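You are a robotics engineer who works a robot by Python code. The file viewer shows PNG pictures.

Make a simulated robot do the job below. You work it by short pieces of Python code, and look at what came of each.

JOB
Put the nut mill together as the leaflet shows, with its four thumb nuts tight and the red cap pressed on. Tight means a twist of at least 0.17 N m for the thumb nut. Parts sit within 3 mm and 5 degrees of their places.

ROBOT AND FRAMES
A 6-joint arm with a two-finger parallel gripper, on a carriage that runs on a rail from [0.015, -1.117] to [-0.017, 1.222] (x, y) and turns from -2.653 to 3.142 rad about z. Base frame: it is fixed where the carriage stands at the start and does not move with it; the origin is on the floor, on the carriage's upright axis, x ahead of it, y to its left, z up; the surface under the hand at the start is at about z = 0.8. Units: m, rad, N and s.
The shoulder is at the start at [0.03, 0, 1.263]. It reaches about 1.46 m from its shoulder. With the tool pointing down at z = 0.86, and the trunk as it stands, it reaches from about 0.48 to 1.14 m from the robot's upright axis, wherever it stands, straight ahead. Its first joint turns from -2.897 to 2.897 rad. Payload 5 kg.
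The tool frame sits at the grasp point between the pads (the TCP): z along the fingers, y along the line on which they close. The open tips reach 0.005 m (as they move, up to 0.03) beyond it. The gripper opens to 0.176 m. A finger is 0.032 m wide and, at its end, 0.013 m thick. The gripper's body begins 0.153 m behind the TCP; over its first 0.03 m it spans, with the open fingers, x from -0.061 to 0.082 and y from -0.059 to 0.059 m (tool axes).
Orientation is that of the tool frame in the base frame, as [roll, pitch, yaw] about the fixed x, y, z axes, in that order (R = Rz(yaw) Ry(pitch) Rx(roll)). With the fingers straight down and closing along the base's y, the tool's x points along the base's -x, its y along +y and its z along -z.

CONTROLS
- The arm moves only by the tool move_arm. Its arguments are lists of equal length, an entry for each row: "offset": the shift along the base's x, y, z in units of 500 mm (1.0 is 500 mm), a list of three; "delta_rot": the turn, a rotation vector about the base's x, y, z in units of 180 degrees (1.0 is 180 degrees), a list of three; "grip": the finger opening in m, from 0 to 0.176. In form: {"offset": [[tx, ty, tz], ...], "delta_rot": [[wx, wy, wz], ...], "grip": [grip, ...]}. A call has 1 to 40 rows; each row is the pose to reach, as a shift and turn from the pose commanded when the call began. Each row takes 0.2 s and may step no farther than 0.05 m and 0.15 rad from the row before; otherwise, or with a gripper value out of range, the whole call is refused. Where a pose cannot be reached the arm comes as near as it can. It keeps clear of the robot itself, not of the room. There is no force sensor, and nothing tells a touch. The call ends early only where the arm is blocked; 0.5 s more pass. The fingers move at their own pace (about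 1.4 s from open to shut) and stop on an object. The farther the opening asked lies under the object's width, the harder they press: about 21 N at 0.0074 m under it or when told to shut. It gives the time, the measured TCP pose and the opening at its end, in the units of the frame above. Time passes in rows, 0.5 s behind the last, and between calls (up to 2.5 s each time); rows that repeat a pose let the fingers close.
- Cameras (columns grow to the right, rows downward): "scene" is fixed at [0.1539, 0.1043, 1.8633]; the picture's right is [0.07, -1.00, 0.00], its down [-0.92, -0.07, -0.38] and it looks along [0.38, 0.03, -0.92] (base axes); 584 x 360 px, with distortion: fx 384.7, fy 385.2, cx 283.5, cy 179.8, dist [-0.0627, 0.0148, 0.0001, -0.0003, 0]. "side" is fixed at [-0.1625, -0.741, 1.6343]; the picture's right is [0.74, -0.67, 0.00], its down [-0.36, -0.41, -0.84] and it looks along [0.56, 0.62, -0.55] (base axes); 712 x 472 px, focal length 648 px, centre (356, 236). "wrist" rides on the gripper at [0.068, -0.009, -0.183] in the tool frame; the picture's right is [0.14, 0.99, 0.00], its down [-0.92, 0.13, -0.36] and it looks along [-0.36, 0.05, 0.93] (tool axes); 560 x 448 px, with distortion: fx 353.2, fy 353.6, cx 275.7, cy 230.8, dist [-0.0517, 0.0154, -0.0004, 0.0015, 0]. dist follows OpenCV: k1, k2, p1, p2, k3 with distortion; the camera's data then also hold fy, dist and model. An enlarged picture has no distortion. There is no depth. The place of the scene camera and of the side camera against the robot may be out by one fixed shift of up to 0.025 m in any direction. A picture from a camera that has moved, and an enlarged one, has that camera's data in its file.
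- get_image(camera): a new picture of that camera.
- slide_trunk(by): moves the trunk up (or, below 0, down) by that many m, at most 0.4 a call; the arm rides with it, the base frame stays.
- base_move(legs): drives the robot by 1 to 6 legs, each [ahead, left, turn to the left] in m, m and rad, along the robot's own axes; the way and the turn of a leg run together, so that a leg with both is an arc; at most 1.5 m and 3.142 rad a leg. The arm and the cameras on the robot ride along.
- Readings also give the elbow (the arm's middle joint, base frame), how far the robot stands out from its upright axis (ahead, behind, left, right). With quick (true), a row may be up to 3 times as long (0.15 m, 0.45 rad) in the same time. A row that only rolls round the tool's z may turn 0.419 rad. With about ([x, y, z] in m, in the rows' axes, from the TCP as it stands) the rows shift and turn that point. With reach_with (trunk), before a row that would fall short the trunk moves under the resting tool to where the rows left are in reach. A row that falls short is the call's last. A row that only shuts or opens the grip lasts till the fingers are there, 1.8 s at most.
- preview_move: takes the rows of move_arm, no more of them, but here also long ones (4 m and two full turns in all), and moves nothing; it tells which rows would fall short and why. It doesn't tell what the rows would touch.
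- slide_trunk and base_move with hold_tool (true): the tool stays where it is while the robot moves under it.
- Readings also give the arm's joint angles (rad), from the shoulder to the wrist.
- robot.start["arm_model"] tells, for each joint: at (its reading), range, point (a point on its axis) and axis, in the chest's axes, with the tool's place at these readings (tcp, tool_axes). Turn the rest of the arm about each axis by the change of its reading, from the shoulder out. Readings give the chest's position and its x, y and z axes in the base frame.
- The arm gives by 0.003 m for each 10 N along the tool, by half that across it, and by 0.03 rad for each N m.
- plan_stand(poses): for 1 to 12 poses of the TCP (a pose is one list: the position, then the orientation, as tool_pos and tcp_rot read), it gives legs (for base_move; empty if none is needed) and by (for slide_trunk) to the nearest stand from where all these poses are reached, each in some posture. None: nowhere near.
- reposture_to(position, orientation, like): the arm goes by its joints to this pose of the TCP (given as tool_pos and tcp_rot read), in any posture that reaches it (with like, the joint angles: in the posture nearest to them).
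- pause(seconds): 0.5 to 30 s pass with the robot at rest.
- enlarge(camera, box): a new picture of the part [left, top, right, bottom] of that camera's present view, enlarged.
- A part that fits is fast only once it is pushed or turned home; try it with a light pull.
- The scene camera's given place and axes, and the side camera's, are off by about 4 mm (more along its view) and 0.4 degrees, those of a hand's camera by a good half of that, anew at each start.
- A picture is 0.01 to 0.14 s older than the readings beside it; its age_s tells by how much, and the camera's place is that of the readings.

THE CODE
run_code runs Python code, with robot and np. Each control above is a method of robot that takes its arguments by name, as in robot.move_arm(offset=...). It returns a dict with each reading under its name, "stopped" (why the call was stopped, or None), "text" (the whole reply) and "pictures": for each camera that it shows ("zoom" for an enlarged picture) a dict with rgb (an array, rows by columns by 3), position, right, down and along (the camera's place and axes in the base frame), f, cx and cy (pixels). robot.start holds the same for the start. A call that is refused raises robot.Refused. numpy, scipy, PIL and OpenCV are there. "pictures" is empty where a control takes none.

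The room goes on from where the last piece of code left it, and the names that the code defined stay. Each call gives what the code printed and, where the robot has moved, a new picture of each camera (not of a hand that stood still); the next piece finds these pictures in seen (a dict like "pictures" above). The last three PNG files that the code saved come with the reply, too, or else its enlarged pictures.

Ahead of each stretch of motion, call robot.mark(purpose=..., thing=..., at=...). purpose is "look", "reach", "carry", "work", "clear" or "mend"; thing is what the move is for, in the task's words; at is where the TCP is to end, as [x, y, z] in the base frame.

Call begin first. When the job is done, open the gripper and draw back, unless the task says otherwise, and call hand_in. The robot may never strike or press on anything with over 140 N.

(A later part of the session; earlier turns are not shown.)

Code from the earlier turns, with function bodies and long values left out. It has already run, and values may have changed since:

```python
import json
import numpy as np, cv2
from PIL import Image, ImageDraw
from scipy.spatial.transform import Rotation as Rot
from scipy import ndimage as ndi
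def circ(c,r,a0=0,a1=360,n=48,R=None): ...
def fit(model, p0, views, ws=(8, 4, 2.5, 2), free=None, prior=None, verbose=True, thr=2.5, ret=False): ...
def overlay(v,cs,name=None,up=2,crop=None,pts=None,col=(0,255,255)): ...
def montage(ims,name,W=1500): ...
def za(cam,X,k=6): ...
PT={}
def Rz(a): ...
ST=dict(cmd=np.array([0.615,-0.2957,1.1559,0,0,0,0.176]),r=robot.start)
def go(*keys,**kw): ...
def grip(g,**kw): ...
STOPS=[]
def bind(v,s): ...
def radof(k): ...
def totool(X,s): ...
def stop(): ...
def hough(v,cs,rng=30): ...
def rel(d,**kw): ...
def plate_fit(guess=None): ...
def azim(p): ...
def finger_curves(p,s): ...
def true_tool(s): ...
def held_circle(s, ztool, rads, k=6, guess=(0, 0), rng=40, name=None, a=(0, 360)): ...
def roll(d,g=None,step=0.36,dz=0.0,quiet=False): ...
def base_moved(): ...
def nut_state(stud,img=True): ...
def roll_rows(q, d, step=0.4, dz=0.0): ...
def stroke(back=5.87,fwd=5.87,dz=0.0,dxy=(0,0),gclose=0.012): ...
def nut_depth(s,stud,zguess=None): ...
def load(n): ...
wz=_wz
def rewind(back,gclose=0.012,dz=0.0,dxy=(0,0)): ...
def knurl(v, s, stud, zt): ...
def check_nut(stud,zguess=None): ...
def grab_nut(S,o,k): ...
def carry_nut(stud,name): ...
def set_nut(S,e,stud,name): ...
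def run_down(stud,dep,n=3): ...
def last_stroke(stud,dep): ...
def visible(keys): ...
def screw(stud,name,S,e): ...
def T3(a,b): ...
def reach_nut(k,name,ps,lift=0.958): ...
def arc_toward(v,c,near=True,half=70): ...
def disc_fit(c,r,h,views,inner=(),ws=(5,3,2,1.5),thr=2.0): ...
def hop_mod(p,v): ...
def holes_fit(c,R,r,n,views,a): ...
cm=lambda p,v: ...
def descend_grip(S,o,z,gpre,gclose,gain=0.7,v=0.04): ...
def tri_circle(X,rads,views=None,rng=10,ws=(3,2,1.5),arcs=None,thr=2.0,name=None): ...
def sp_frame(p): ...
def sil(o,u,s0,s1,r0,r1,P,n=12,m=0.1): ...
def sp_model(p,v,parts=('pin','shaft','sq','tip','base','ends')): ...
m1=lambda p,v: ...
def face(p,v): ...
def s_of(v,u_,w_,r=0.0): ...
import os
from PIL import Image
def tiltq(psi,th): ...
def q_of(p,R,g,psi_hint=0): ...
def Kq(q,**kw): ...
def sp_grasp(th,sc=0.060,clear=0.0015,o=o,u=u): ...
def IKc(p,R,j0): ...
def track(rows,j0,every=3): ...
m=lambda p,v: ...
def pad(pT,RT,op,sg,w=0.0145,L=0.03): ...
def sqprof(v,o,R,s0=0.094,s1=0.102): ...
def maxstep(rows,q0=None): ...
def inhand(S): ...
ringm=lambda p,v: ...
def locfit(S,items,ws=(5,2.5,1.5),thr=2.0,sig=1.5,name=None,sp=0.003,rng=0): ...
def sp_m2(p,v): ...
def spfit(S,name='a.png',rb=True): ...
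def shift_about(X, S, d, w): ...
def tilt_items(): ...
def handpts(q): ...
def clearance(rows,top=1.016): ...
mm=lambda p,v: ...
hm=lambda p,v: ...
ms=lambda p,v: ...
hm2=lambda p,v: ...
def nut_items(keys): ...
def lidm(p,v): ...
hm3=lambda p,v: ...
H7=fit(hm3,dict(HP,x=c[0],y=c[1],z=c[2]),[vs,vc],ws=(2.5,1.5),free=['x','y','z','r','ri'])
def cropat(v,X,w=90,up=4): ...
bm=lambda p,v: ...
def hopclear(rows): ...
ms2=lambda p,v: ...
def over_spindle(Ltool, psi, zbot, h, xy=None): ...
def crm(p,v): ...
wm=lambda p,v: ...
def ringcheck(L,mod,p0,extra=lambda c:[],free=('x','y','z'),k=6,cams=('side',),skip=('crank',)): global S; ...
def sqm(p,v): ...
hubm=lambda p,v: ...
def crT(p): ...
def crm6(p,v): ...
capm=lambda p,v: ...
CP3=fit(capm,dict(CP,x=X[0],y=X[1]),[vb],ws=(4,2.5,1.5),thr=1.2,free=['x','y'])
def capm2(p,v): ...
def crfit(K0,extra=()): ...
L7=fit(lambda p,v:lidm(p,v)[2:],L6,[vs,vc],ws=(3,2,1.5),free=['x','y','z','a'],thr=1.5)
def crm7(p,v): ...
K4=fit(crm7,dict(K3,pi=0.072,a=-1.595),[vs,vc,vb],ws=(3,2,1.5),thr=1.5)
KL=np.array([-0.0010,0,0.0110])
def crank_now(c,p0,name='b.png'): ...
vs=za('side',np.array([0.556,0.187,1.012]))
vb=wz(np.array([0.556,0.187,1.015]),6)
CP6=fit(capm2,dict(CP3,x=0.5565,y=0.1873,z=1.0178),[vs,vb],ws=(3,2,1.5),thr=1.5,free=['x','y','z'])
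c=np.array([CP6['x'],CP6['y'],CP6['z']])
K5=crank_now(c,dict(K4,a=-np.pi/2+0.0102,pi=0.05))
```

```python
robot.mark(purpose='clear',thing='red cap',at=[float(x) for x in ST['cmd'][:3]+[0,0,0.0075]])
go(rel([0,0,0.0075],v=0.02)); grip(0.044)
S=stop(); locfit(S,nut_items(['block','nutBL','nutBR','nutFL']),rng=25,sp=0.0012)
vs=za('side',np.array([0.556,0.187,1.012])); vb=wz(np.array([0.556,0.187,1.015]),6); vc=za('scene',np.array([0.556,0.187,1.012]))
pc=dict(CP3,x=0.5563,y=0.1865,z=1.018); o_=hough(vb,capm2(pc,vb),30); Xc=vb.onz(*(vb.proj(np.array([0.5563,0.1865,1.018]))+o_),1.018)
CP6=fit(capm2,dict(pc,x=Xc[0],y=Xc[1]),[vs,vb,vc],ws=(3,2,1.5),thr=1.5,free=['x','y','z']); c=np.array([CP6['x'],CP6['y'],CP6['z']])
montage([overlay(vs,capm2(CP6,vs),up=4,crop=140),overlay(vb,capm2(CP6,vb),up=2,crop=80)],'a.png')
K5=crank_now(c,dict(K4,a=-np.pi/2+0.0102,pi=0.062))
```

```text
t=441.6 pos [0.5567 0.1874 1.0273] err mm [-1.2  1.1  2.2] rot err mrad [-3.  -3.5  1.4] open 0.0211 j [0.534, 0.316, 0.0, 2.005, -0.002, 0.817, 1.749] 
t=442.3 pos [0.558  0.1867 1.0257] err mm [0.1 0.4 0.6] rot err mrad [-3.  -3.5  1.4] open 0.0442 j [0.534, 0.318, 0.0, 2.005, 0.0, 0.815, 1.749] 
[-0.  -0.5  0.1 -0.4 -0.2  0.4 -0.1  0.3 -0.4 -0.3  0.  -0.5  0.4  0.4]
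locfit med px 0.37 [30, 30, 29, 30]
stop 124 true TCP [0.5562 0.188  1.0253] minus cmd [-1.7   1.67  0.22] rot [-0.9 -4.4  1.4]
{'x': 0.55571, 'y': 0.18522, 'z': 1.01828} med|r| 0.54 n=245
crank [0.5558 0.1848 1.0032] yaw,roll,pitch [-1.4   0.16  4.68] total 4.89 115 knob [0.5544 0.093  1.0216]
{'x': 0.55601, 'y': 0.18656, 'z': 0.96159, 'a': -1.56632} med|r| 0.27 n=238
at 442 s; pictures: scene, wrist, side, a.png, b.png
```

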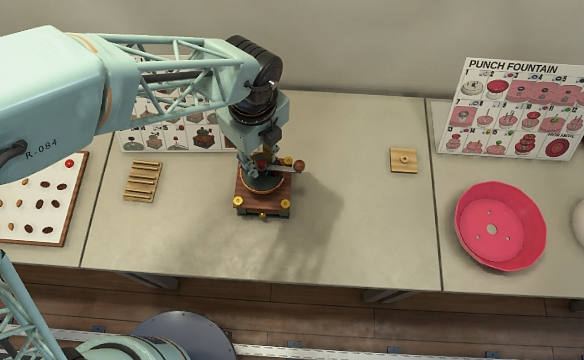

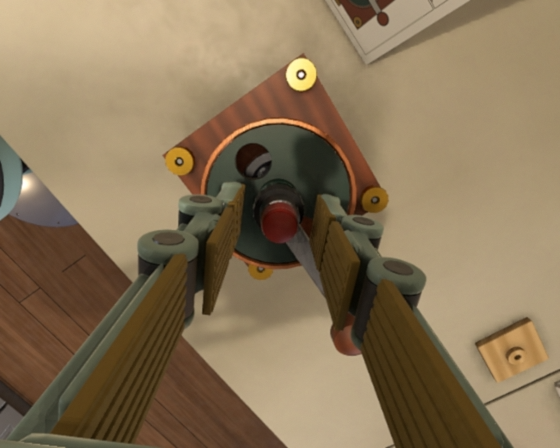

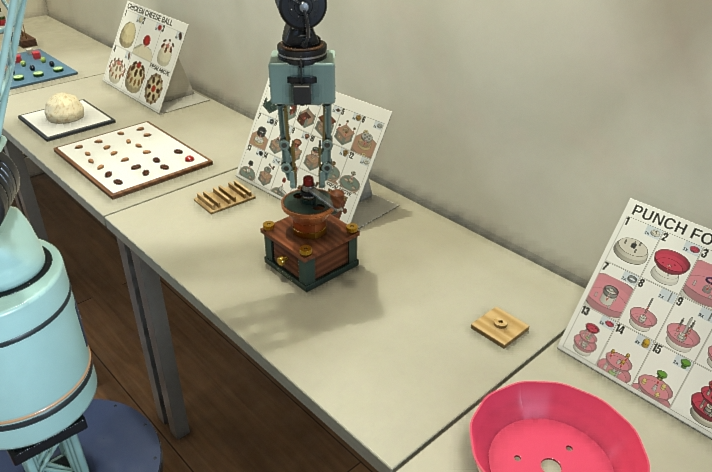

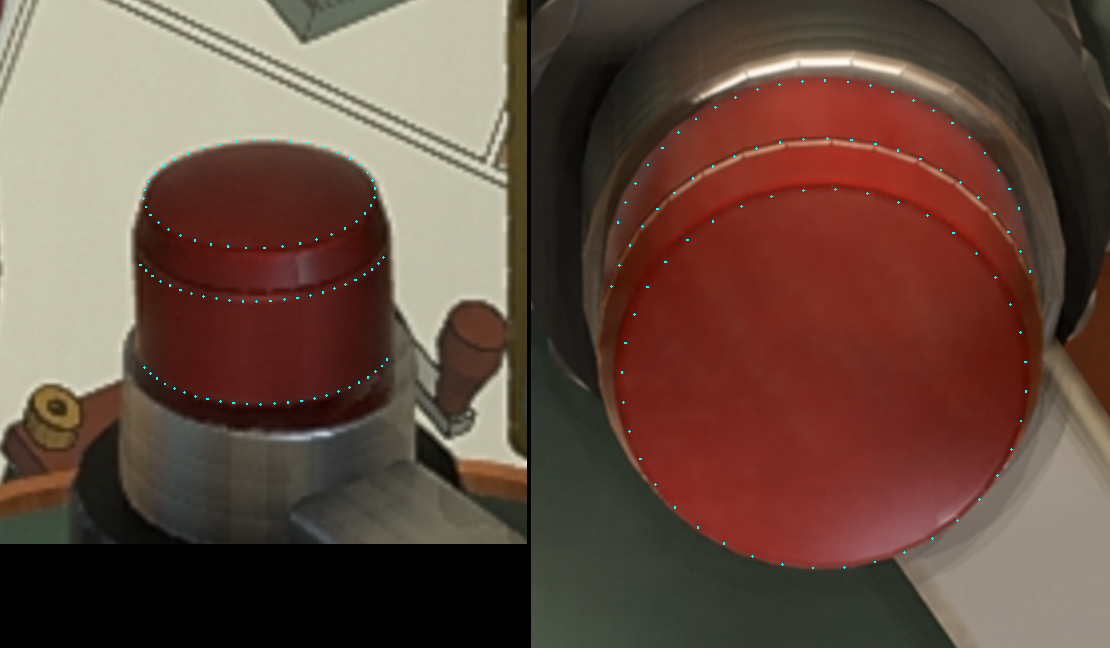

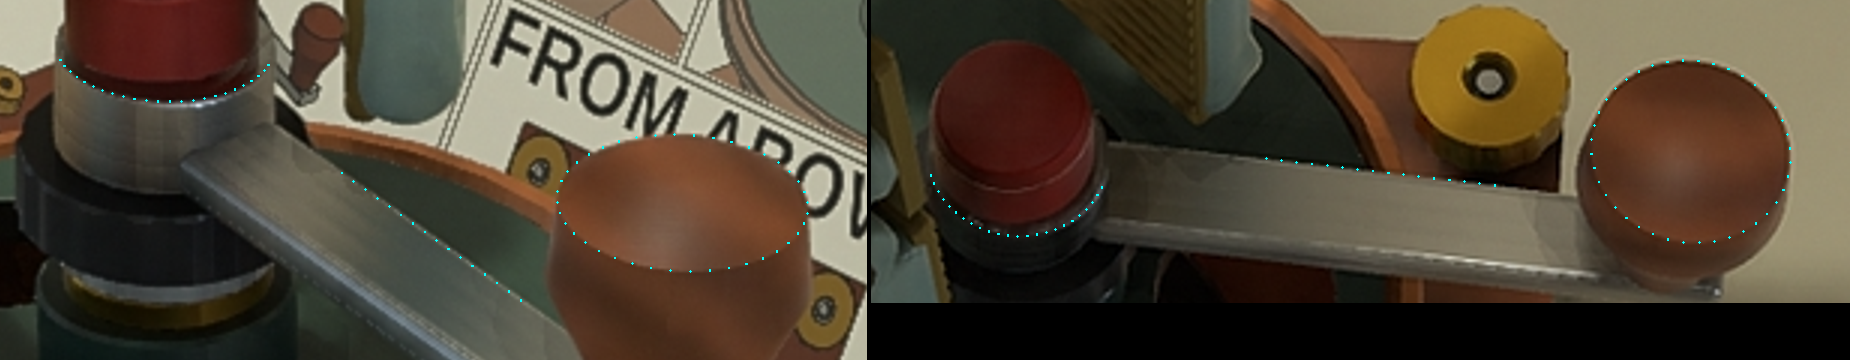

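```python
fs=sorted(os.listdir('pics')); Z={}
for f in fs:
    if f.endswith('_zoom.json') and int(f.split('_')[0])>1270:
        v=load(f[:-5])
        if v.cam!='wrist': Z[int(f.split('_')[0])]=v
for n in sorted(Z): print(n,Z[n].cam,round(Z[n].cx),round(Z[n].cy),end=' | ')
Image.new('RGB',(8,8)).save('a.png')
```

```text
1274 side 640 520 | 1275 scene 424 262 | 1284 side 643 574 | 1285 scene 426 280 | 1300 side 15 -72 | 1310 scene 430 298 | 1311 side 646 622 | 1321 scene 426 286 | 1331 scene 426 268 | 1332 side 643 550 | 1348 scene 426 268 | 1349 side 646 550 | 1350 scene 62 -273 | 1351 side 718 -355 | 1354 side 610 496 | 1355 scene 384 256 | 1364 side 610 496 | 1365 scene 384 256 | 1372 side 708 -346 | 1382 side 640 621 | 1383 scene 426 298 | 1384 side 640 621 | 1395 side 640 615 | 1405 side 640 586 | 1406 scene 424 286 | 1407 side 610 496 | 1408 scene 384 256 | 1418 side 640 586 | 1419 side 610 496 | 1420 scene 384 256 | 1430 side 646 592 | 1431 side 610 496 | 1432 scene 384 256 | 1442 side 646 592 | 1443 side 610 496 | 1444 scene 384 256 | 1453 side 592 487 | 1454 scene 360 250 | 1467 side 646 589 | 1468 side 592 487 | 1469 scene 360 250 | 1479 side 646 586 | 1480 side 592 487 | 1481 scene 360 250 | 1483 side 643 574 | 1485 side 592 487 | 1486 scene 360 250 | 1495 side 643 574 | 1497 scene 430 280 | 1498 side 592 487 | 1499 scene 360 250 |
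at 442 s; pictures: a.png
```

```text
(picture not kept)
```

```python
def knobfit(va,vb_,guess):
    best=None
    for dx in (-0.002,0,0.002):
      for dz in (-0.004,-0.002,0,0.002,0.004):
        m_=lambda p,v:[circ([p['x'],p['y'],p['z']],0.01343,n=40,R=Rz(-np.pi/2)@Rot.from_euler('y',guess[3]).as_matrix())]
        p,obs=fit(m_,dict(x=guess[0]+dx,y=guess[1],z=guess[2]+dz),[va,vb_],ws=(3,2,1.5),thr=1.5,verbose=False,ret=True)
        sc=sum((abs(((v.proj(m_(p,v)[0][0])-e)*n).sum(1))[ok]<0.5).sum() for v,e,n,ok in obs)
        if best is None or sc>best[0]: best=(sc,np.array([p['x'],p['y'],p['z']]))
    return best
def angs(hub,kn):
    d=kn-hub; return np.round(np.degrees([np.arctan2(d[1],d[0])+np.pi/2-0.0102,np.arctan2(0.02583,0.09)-np.arctan2(d[2],np.hypot(d[0],d[1]))]),2),round(np.linalg.norm(d)*1000,2)
for k,(a,b,hub,g) in {'held hover':(1311,1310,[0.55749,0.18738,1.0286],[0.558,0.0974,1.0544,0]),'held on':(1332,1331,[0.55583,0.18707,1.00327],[0.556,0.097,1.029,0]),
     'turned':(1468,1469,[0.5568,0.1873,1.0032],[0.556,0.096,1.024,0.055]),'pressed':(1485,1486,[0.5566,0.1865,1.0024],[0.556,0.0955,1.026,0.03]),'free':(1498,1499,[0.5558,0.1848,1.0032],[0.5545,0.093,1.0216,0.08])}.items():
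    sc,kn_=knobfit(Z[a],Z[b],g); print(k,sc,np.round(kn_,5),angs(np.array(hub),kn_))
print(np.hypot(90,25.83))
Image.new('RGB',(8,8)).save('a.png')
```

```text
held hover 56 [0.5575 0.0977 1.0556] (array([-0.59, -0.76]), np.float64(93.64))
held on 54 [0.5562 0.097  1.0296] (array([-0.36, -0.28]), np.float64(93.83))
turned 65 [0.5569 0.0961 1.0239] (array([-0.5 ,  3.25]), np.float64(93.54))
pressed 66 [0.5557 0.0959 1.0258] (array([-1.14,  1.5 ]), np.float64(93.59))
free 64 [0.5544 0.0931 1.0215] (array([-1.44,  4.71]), np.float64(93.57))
93.63326812623812
at 442 s; pictures: a.png
```

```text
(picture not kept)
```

```python
S=STOPS[-1]
vt=wz(np.array([0.556,0.200,0.905]),6); vcs=za('scene',np.array([0.556,0.186,0.95]))
def cone_pts(c,z,r): return circ([c[0],c[1],z],r,n=64)
g=lambda v:Image.fromarray((255*(v.img/255.)**0.55).astype(np.uint8))
im=overlay(vt,[cone_pts([0.5562,0.1864],0.9015,0.0162)],up=2); 
a_=np.array(im).astype(float); Image.fromarray((255*(a_/255)**0.6).astype(np.uint8)).save('a.png')
g(vcs).resize((1168,720),Image.BICUBIC).save('b.png')
wz_list=[]
for f in fs:
    if f.endswith('_zoom.json') and 1000<int(f.split('_')[0]):
        j=json.load(open('pics/'+f))
        if abs(j['position'][1]+0.741)>1e-3 and abs(j['position'][2]-1.8633)>1e-3 and 1300<j['f']<1500: wz_list.append((int(f.split('_')[0]),np.round(j['position'],3)))
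print(wz_list)
```

```text
[(1001, array([ 0.603, -0.025,  0.982])), (1037, array([0.477, 0.123, 1.155])), (1050, array([0.477, 0.122, 1.134])), (1065, array([0.478, 0.122, 1.133]))]
at 442 s; pictures: a.png, b.png
```

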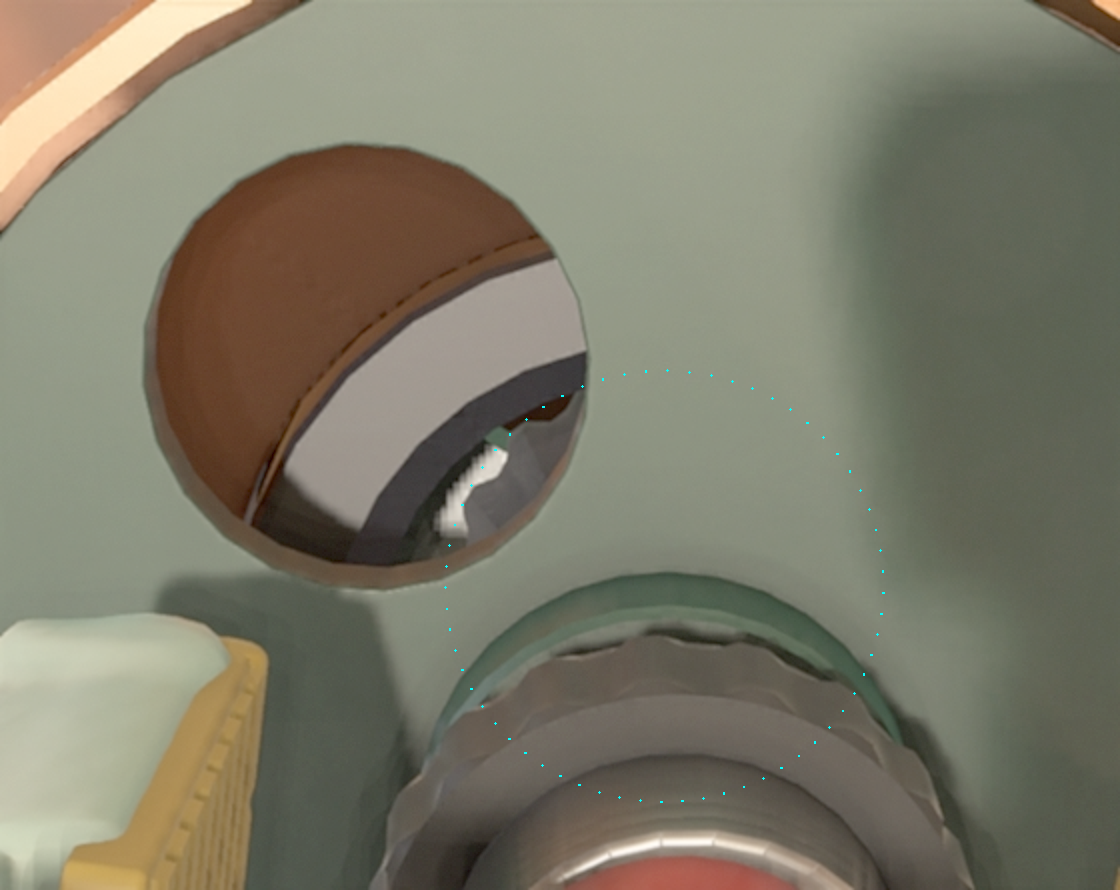

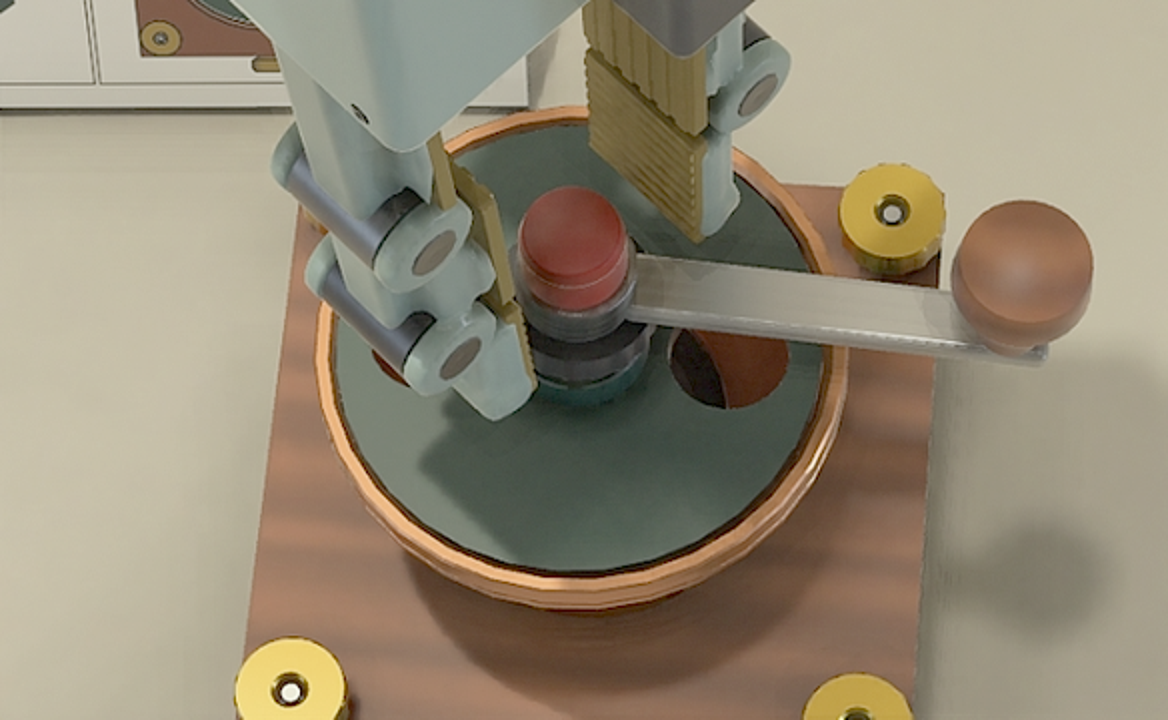

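```python
cands=[]
for f in fs:
    if f.endswith('_zoom.json') and 1340<int(f.split('_')[0]):
        j=json.load(open('pics/'+f))
        if abs(j['position'][1]+0.741)>1e-3 and abs(j['position'][2]-1.8633)>1e-3 and j['f']<1900: cands.append((f[:-5],round(j['f']),np.round(j['position'],3)))
print(cands)
v82=bind(load('1065_zoom'),STOPS[82]); v80=bind(load('1037_zoom'),STOPS[80])
v121=bind(load([c_[0] for c_ in cands if 1700<c_[1]<1900][-1]),STOPS[121]); v112=bind(load([c_[0] for c_ in cands if c_[1]<700][-1]),STOPS[112])
def unroll(v,c=(0.5562,0.1864),z=0.9003,a0=40,a1=230,r0=0.012,r1=0.019):
    A=np.radians(np.arange(a0,a1,0.1)); Rr=np.linspace(r1,r0,160)
    X=np.stack([c[0]+Rr[:,None]*np.cos(A),c[1]+Rr[:,None]*np.sin(A),z+0*Rr[:,None]*A],-1); p=v.proj(X)
    im=np.stack([ndi.map_coordinates(v.img[...,k].astype(float),[p[...,1]-.5,p[...,0]-.5],order=3) for k in range(3)],-1)
    im=Image.fromarray((255*np.clip(im/255,0,1)**0.5).astype(np.uint8)); d=ImageDraw.Draw(im)
    for a in range(a0,a1,10): d.line([(a-a0)*10,0,(a-a0)*10,14],fill=(0,255,255)); d.text(((a-a0)*10+3,2),str(a),fill=(0,255,255))
    return im
montage([unroll(v) for v in (v80,v82,v112,v121,vt)],'a.png',W=1950)
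```

```text
[('1356_zoom', 551, array([0.545, 0.221, 1.198])), ('1455_zoom', 1762, array([0.595, 0.241, 1.212]))]
at 442 s; pictures: a.png
```

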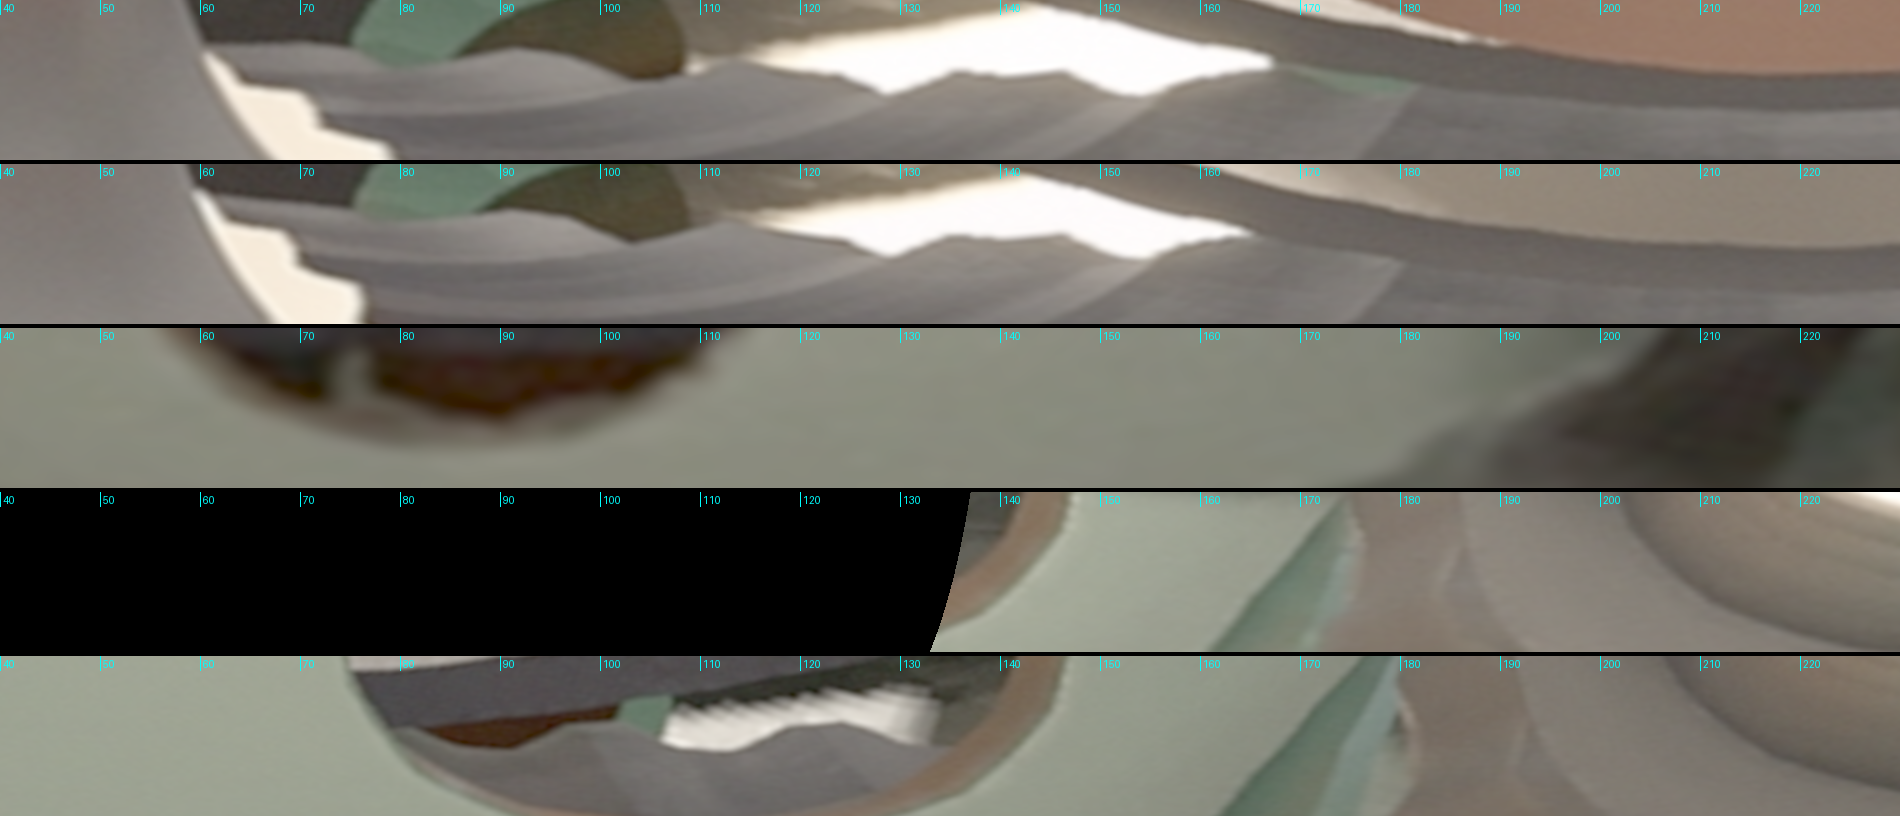

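```python
wl=sorted([(int(f.split('_')[0]),f[:-5]) for f in fs if f.endswith('_wrist.json') and int(f.split('_')[0])>1374])
byS={}
for n,name in wl:
    v=load(name)
    for s in STOPS[115:]:
        if np.linalg.norm(s['cP']-v.P0)<1e-6: byS.setdefault(s['id'],[]).append(bind(v,s))
print({k:len(x) for k,x in byS.items()})
ims=[]
for k in sorted(byS):
    a=np.mean([np.array(unroll(v,a0=70,a1=150)).astype(float) for v in byS[k]],0); im=Image.fromarray(a.astype(np.uint8)); ImageDraw.Draw(im).text((5,140),str(k),fill=(255,0,0)); ims.append(im)
montage(ims+[unroll(vt,a0=70,a1=150)],'a.png',W=1610)
```

```text
{115: 3, 116: 3, 117: 3, 118: 3, 119: 3, 120: 3, 121: 3, 122: 3, 123: 3, 124: 3}
at 442 s; pictures: a.png
```

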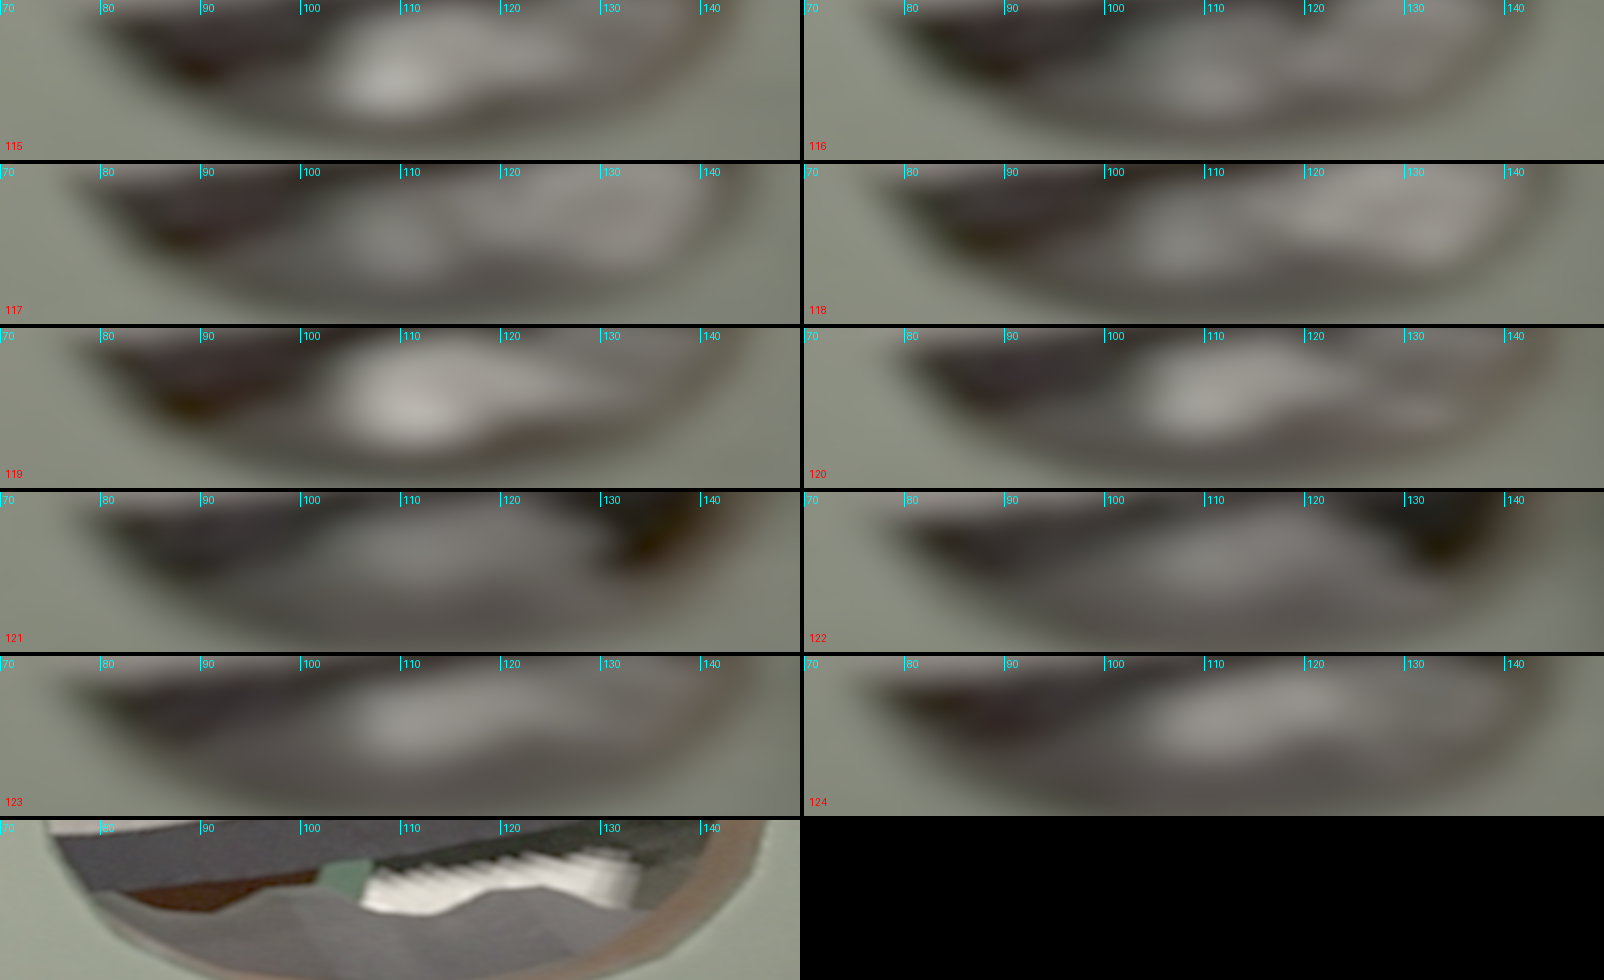

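```python
robot.mark(purpose='mend',thing='crank',at=[float(x) for x in ST['cmd'][:3]+[0,0.001,0.0035]])
go(rel([-0.0001,-0.0017,0.0036],g=0.026,v=0.015)); grip(0.012)
S=stop(); locfit(S,nut_items(['block','nutBL','nutBR','nutFL']),rng=25,sp=0.0012)
def cap_now(guess,name='a.png'):
    X=np.array(guess); vs=za('side',X-[0,0,0.006]); vb=wz(X-[0,0,0.003],6)
    pc=dict(CP3,x=X[0],y=X[1],z=X[2]); o_=hough(vb,capm2(pc,vb),35); Xc=vb.onz(*(vb.proj(X)+o_),X[2])
    p=fit(capm2,dict(pc,x=Xc[0],y=Xc[1]),[vs,vb],ws=(3,2,1.5),thr=1.5,free=['x','y','z'])
    montage([overlay(vs,capm2(p,vs),up=4,crop=140),overlay(vb,capm2(p,vb),up=2,crop=80)],name); return np.array([p['x'],p['y'],p['z']])
c=cap_now([0.5557,0.186,1.018]); KL=totool(c,S); print(KL)
dy=0.1894-c[1]; dx=0.5563-c[0]; print(dx,dy)
go(rel([dx,dy,0.0002],v=0.006))
S=stop(); locfit(S,nut_items(['block','nutBL','nutBR','nutFL']),rng=25,sp=0.0012); pT,RT=true_tool(S)
c=cap_now(pT+RT@KL)
K5=crank_now(c,dict(K4,pi=0.048))
```

```text
t=443.1 pos [0.5571 0.1864 1.0304] err mm [-0.7  1.8  1.7] rot err mrad [-3.  -3.5  1.4] open 0.0263 j [0.536, 0.316, 0.0, 2.0, 0.0, 0.824, 1.745] 
t=443.6 pos [0.5572 0.1863 1.0302] err mm [-0.6  1.7  1.5] rot err mrad [-3.  -3.5  1.4] open 0.0211 j [0.536, 0.316, 0.0, 2.0, 0.0, 0.824, 1.745] 
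[ 0.1 -0.5  0.2 -0.1 -0.3  0.1 -0.2  0.2 -0.5 -0.2  0.5 -0.5  0.4  0.5]
locfit med px 0.36 [30, 30, 30, 30]
stop 125 true TCP [0.5561 0.1866 1.0292] minus cmd [-1.73  1.99  0.51] rot [-0.5 -3.6  1.3]
{'x': 0.55532, 'y': 0.18541, 'z': 1.01796} med|r| 0.44 n=164
[-0.0014  0.0001  0.0113]
0.0009836150628670381 0.0039876812006923446
t=444.5 pos [0.559  0.1888 1.0302] err mm [0.2 0.2 1.3] rot err mrad [-7.1 -5.2  3.4] open 0.0211 j [0.529, 0.314, 0.0, 2.002, -0.005, 0.82, 1.754] 
[-0.4 -0.2 -0.  -0.2  0.1  0.2  0.1  0.2 -0.4  0.   0.7 -0.3  0.7 -0. ]
locfit med px 0.34 [30, 30, 29, 30]
stop 126 true TCP [0.5574 0.1892 1.0292] minus cmd [-1.39  0.62  0.24] rot [-5.  -4.7  1.7]
{'x': 0.55661, 'y': 0.18817, 'z': 1.01816} med|r| 0.41 n=157
crank [0.5567 0.187  1.0033] yaw,roll,pitch [-1.76 -0.75  2.32] total 3.00 105 knob [0.5551 0.096  1.0254]
{'x': 0.55607, 'y': 0.18676, 'z': 0.96152, 'a': -1.56447} med|r| 0.26 n=248
at 445 s; pictures: scene, wrist, side, a.png, b.png
```

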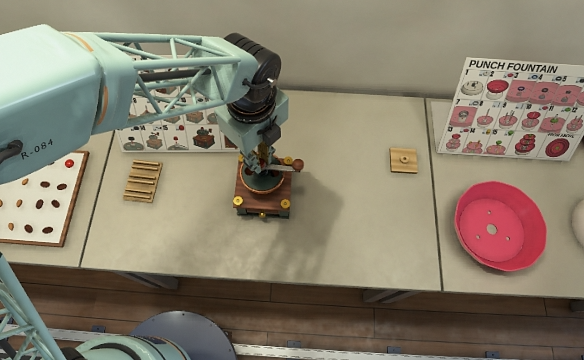

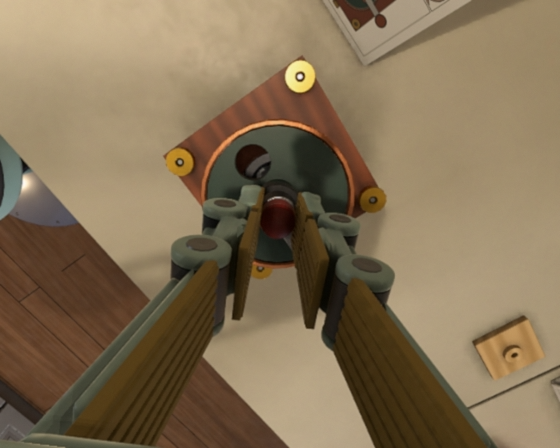

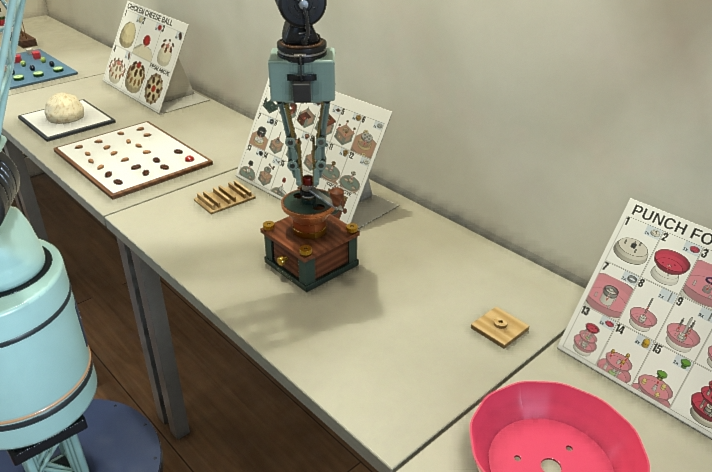

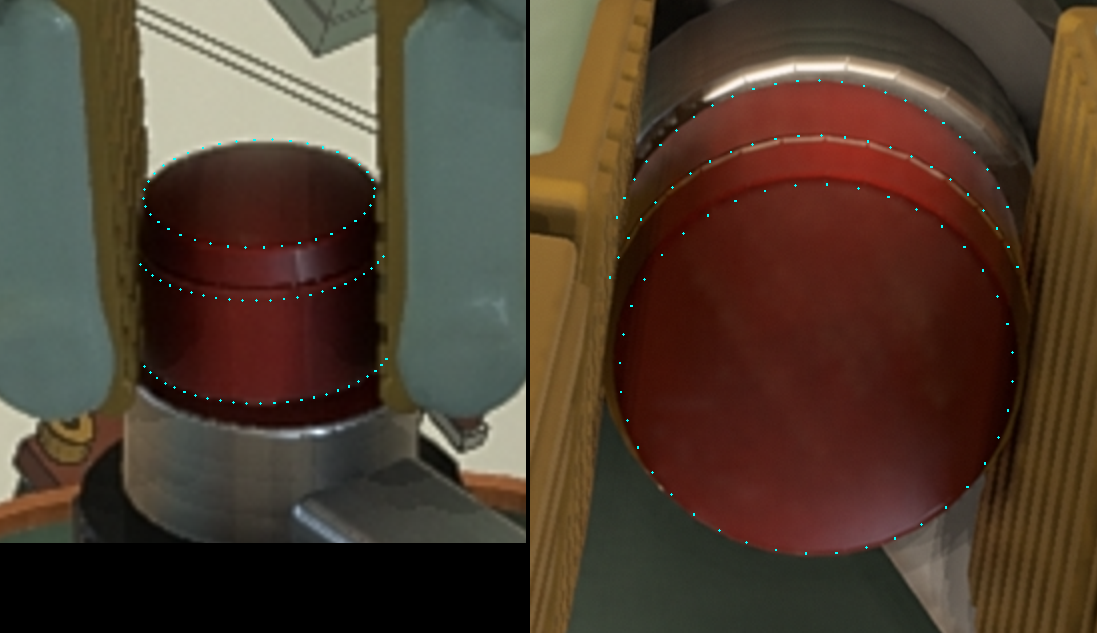

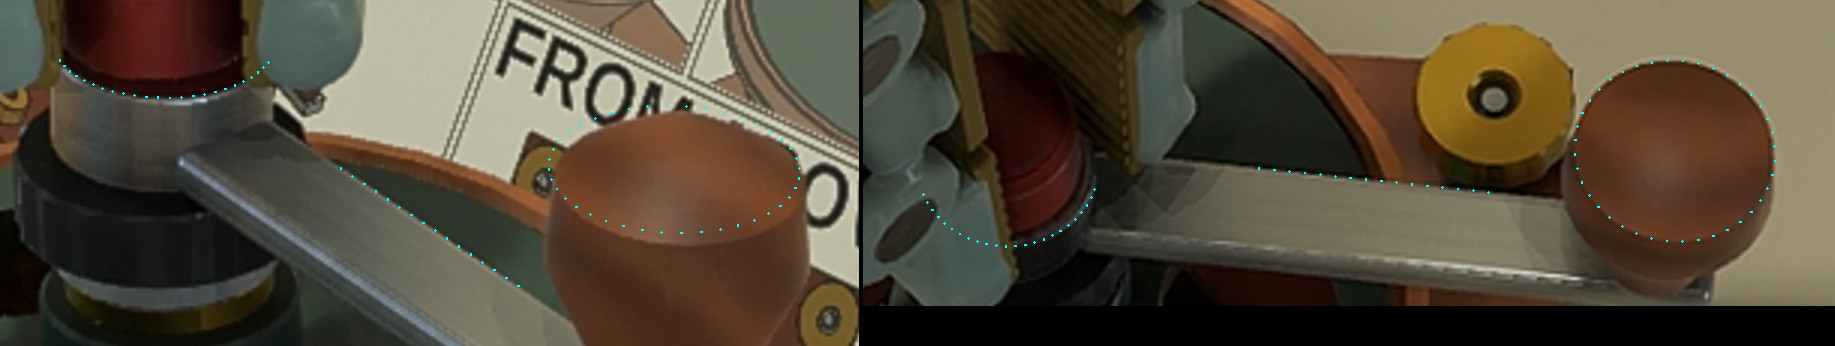

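```python
import inspect
robot.mark(purpose='mend',thing='crank',at=[0.5574,0.1912,1.0292])
r=go(rel([0,0.0022,0],v=0.02))
S=stop()
print(true_tool(S)[0])
c=cap_now([0.5566,0.1895,1.0182]); print(c)
p=crank_now(c,dict(K4,a=-np.pi/2+0.0102,pi=0.062))
```

```text
t=445.2 pos [0.5581 0.1921 1.03  ] err mm [-0.7  1.3  1.1] rot err mrad [-9.3 -4.6  1.4] open 0.0211 j [0.524, 0.311, 0.0, 2.007, -0.007, 0.815, 1.761] 
[0.5577 0.1924 1.0297]
{'x': 0.55678, 'y': 0.19104, 'z': 1.01846} med|r| 0.46 n=164
[0.5568 0.191  1.0185]
crank [0.5568 0.1895 1.0035] yaw,roll,pitch [-2.21 -1.09  1.25] total 2.75 106 knob [0.5547 0.099  1.0273]
{'x': 0.55449, 'y': 0.18626, 'z': 0.96305, 'a': -1.57302} med|r| 0.56 n=216
at 445 s; pictures: scene, wrist, side, a.png, b.png
```

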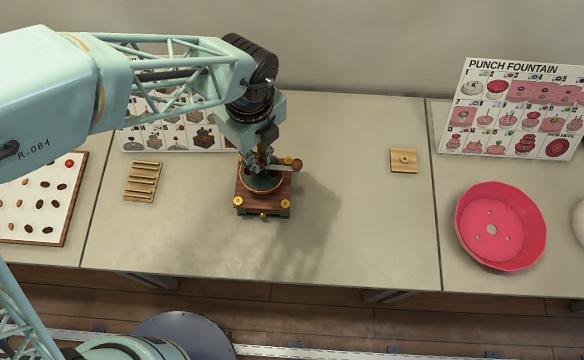

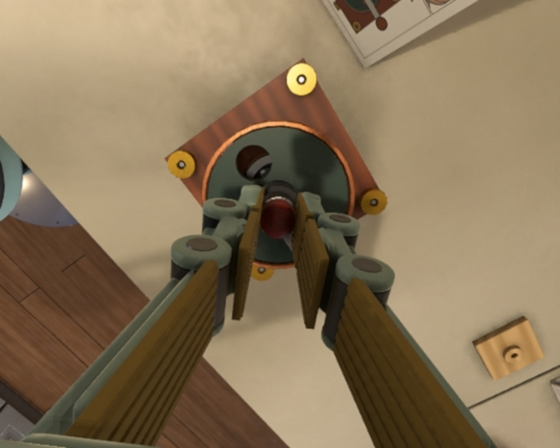

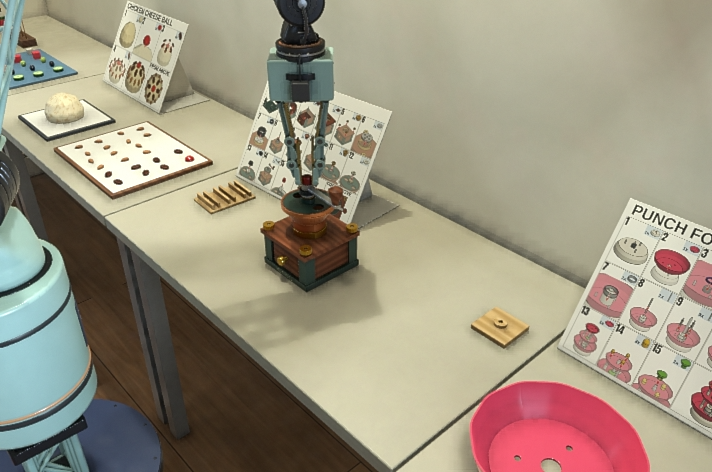

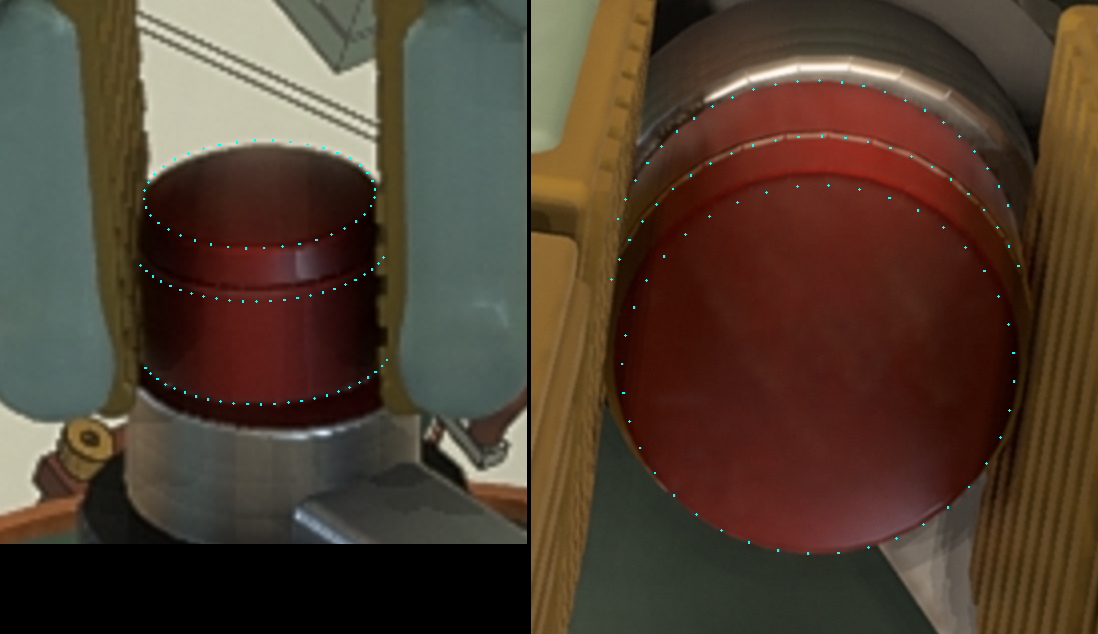

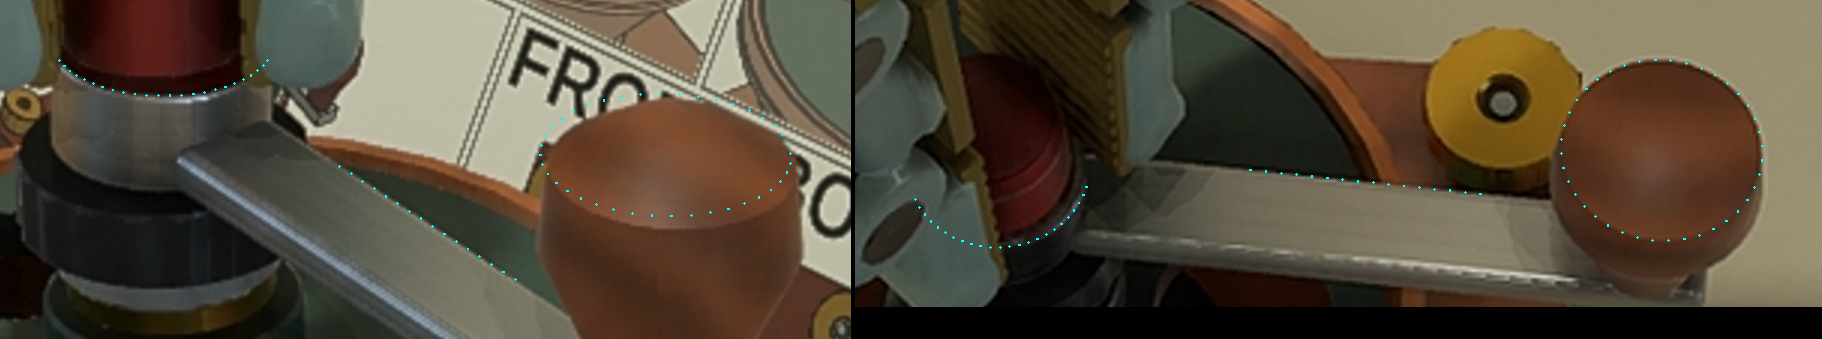

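```python
print(L7)
c0=np.array([0.556,0.187,0.96]); vs=za('side',c0); vc=za('scene',c0)
res=[]
for y0 in (0.1865,0.1875,0.1885,0.1895):
    L=fit(lambda p,v:lidm(p,v)[2:],dict(L7,y=y0),[vs,vc],ws=(3,2,1.5),free=['x','y','z','a'],thr=1.5)
    res.append(L)
montage([overlay(v,lidm(res[2],v),up=2,crop=60) for v in (vs,vc)],'a.png',W=1900)
```

```text
{'x': 0.556132894036182, 'y': 0.18601023590900118, 'z': 0.9615632929503053, 'a': -1.5634771335516935, 'R': 0.032, 'rh': 0.01286, 'r': 0.0518, 'hh': 0.010429795007713495, 'rc': 0.00911509347336035, 'ro': 0.014333506876371652}
{'x': 0.55601, 'y': 0.18856, 'z': 0.96151, 'a': -1.57255} med|r| 0.37 n=243
{'x': 0.55603, 'y': 0.18871, 'z': 0.96143, 'a': -1.57204} med|r| 0.35 n=249
{'x': 0.55603, 'y': 0.18871, 'z': 0.96143, 'a': -1.57178} med|r| 0.34 n=249
{'x': 0.55603, 'y': 0.18871, 'z': 0.96143, 'a': -1.57167} med|r| 0.35 n=248
at 445 s; pictures: a.png
```

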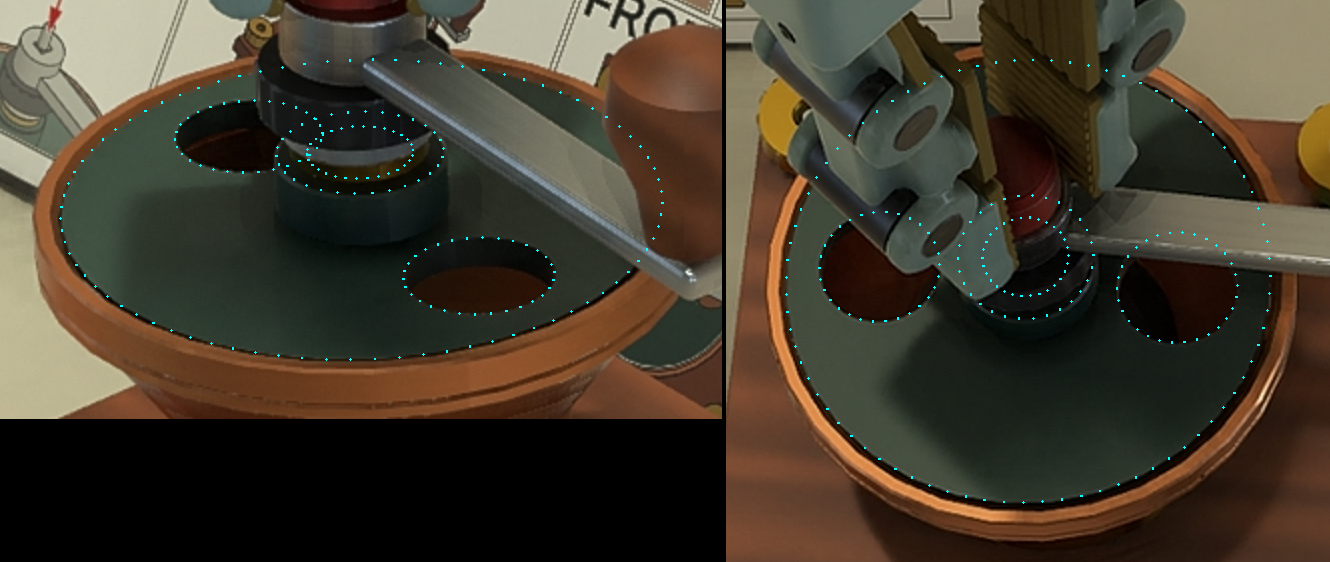

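```python
print(H7); print({k:np.round(PT[k],4) for k in PT if 'nut' in k}, radof('nutBL'))
def hop_now(name='a.png',y0=0.1875):
    c0=np.array([0.556,0.187,0.95]); vs=za('side',c0); vc=za('scene',c0)
    H=fit(hm3,dict(H7,y=y0),[vs,vc],ws=(4,2,1.5),free=['x','y','z'],thr=1.5)
    montage([overlay(v,hm3(H,v),up=2,crop=40) for v in (vs,vc)],name,W=1900); return H
Hn=hop_now()
def nuts_now(name='b.png'):
    out={};ims=[]
    for k in ['nutBL','nutBR','nutFL','nutFR']:
        if k not in PT: continue
        X=PT[k]; vs=za('side',X); vc=za('scene',X)
        md=lambda p,v:[circ(np.array([p['x'],p['y'],p['z']]),radof(k),n=40)]
        q=fit(md,dict(x=X[0],y=X[1],z=X[2]),[vs,vc],ws=(3,2,1.5),thr=1.5,free=['x','y'],verbose=False)
        out[k]=np.array([q['x'],q['y'],q['z']]); print(k,np.round(out[k],4),np.round((out[k]-X)*1000,2))
        ims+= [overlay(v,md(q,v),up=2,crop=25) for v in (vs,vc)]
    montage(ims,name,W=1900); return out
N=nuts_now(); print(np.mean(list(N.values()),0))
```

```text
{'x': 0.5553167509927639, 'y': 0.18553963958286973, 'z': 0.9626550288805905, 'r': 0.05626904199301218, 'ri': 0.05374143937665133, 'h': 0.056496357748023696, 'rb': 0.034580529506011926}
{'nutA': array([0.5535, 0.0341, 0.8167]), 'nutB': array([0.4774, 0.0422, 0.8167]), 'nutC': array([ 0.3861, -0.0823,  0.8167]), 'nutD': array([ 0.3766, -0.1491,  0.8167]), 'nutFR': array([0.4946, 0.1224, 0.9045]), 'nutBL': array([0.6185, 0.2488, 0.9044]), 'nutBR': array([0.6196, 0.1237, 0.9045]), 'nutFL': array([0.4934, 0.2475, 0.9044])} 0.0041
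{'x': 0.55579, 'y': 0.18808, 'z': 0.96253} med|r| 0.26 n=307
nutBL [0.6184 0.2488 0.9044] [-0.07  0.02  0.  ]
nutBR [0.6195 0.1237 0.9045] [-0.09 -0.03  0.  ]
nutFL [0.4935 0.2476 0.9044] [0.05 0.07 0.  ]
nutFR [0.4948 0.1225 0.9045] [0.17 0.1  0.  ]
[0.5565 0.1856 0.9044]
at 445 s; pictures: a.png, b.png
```

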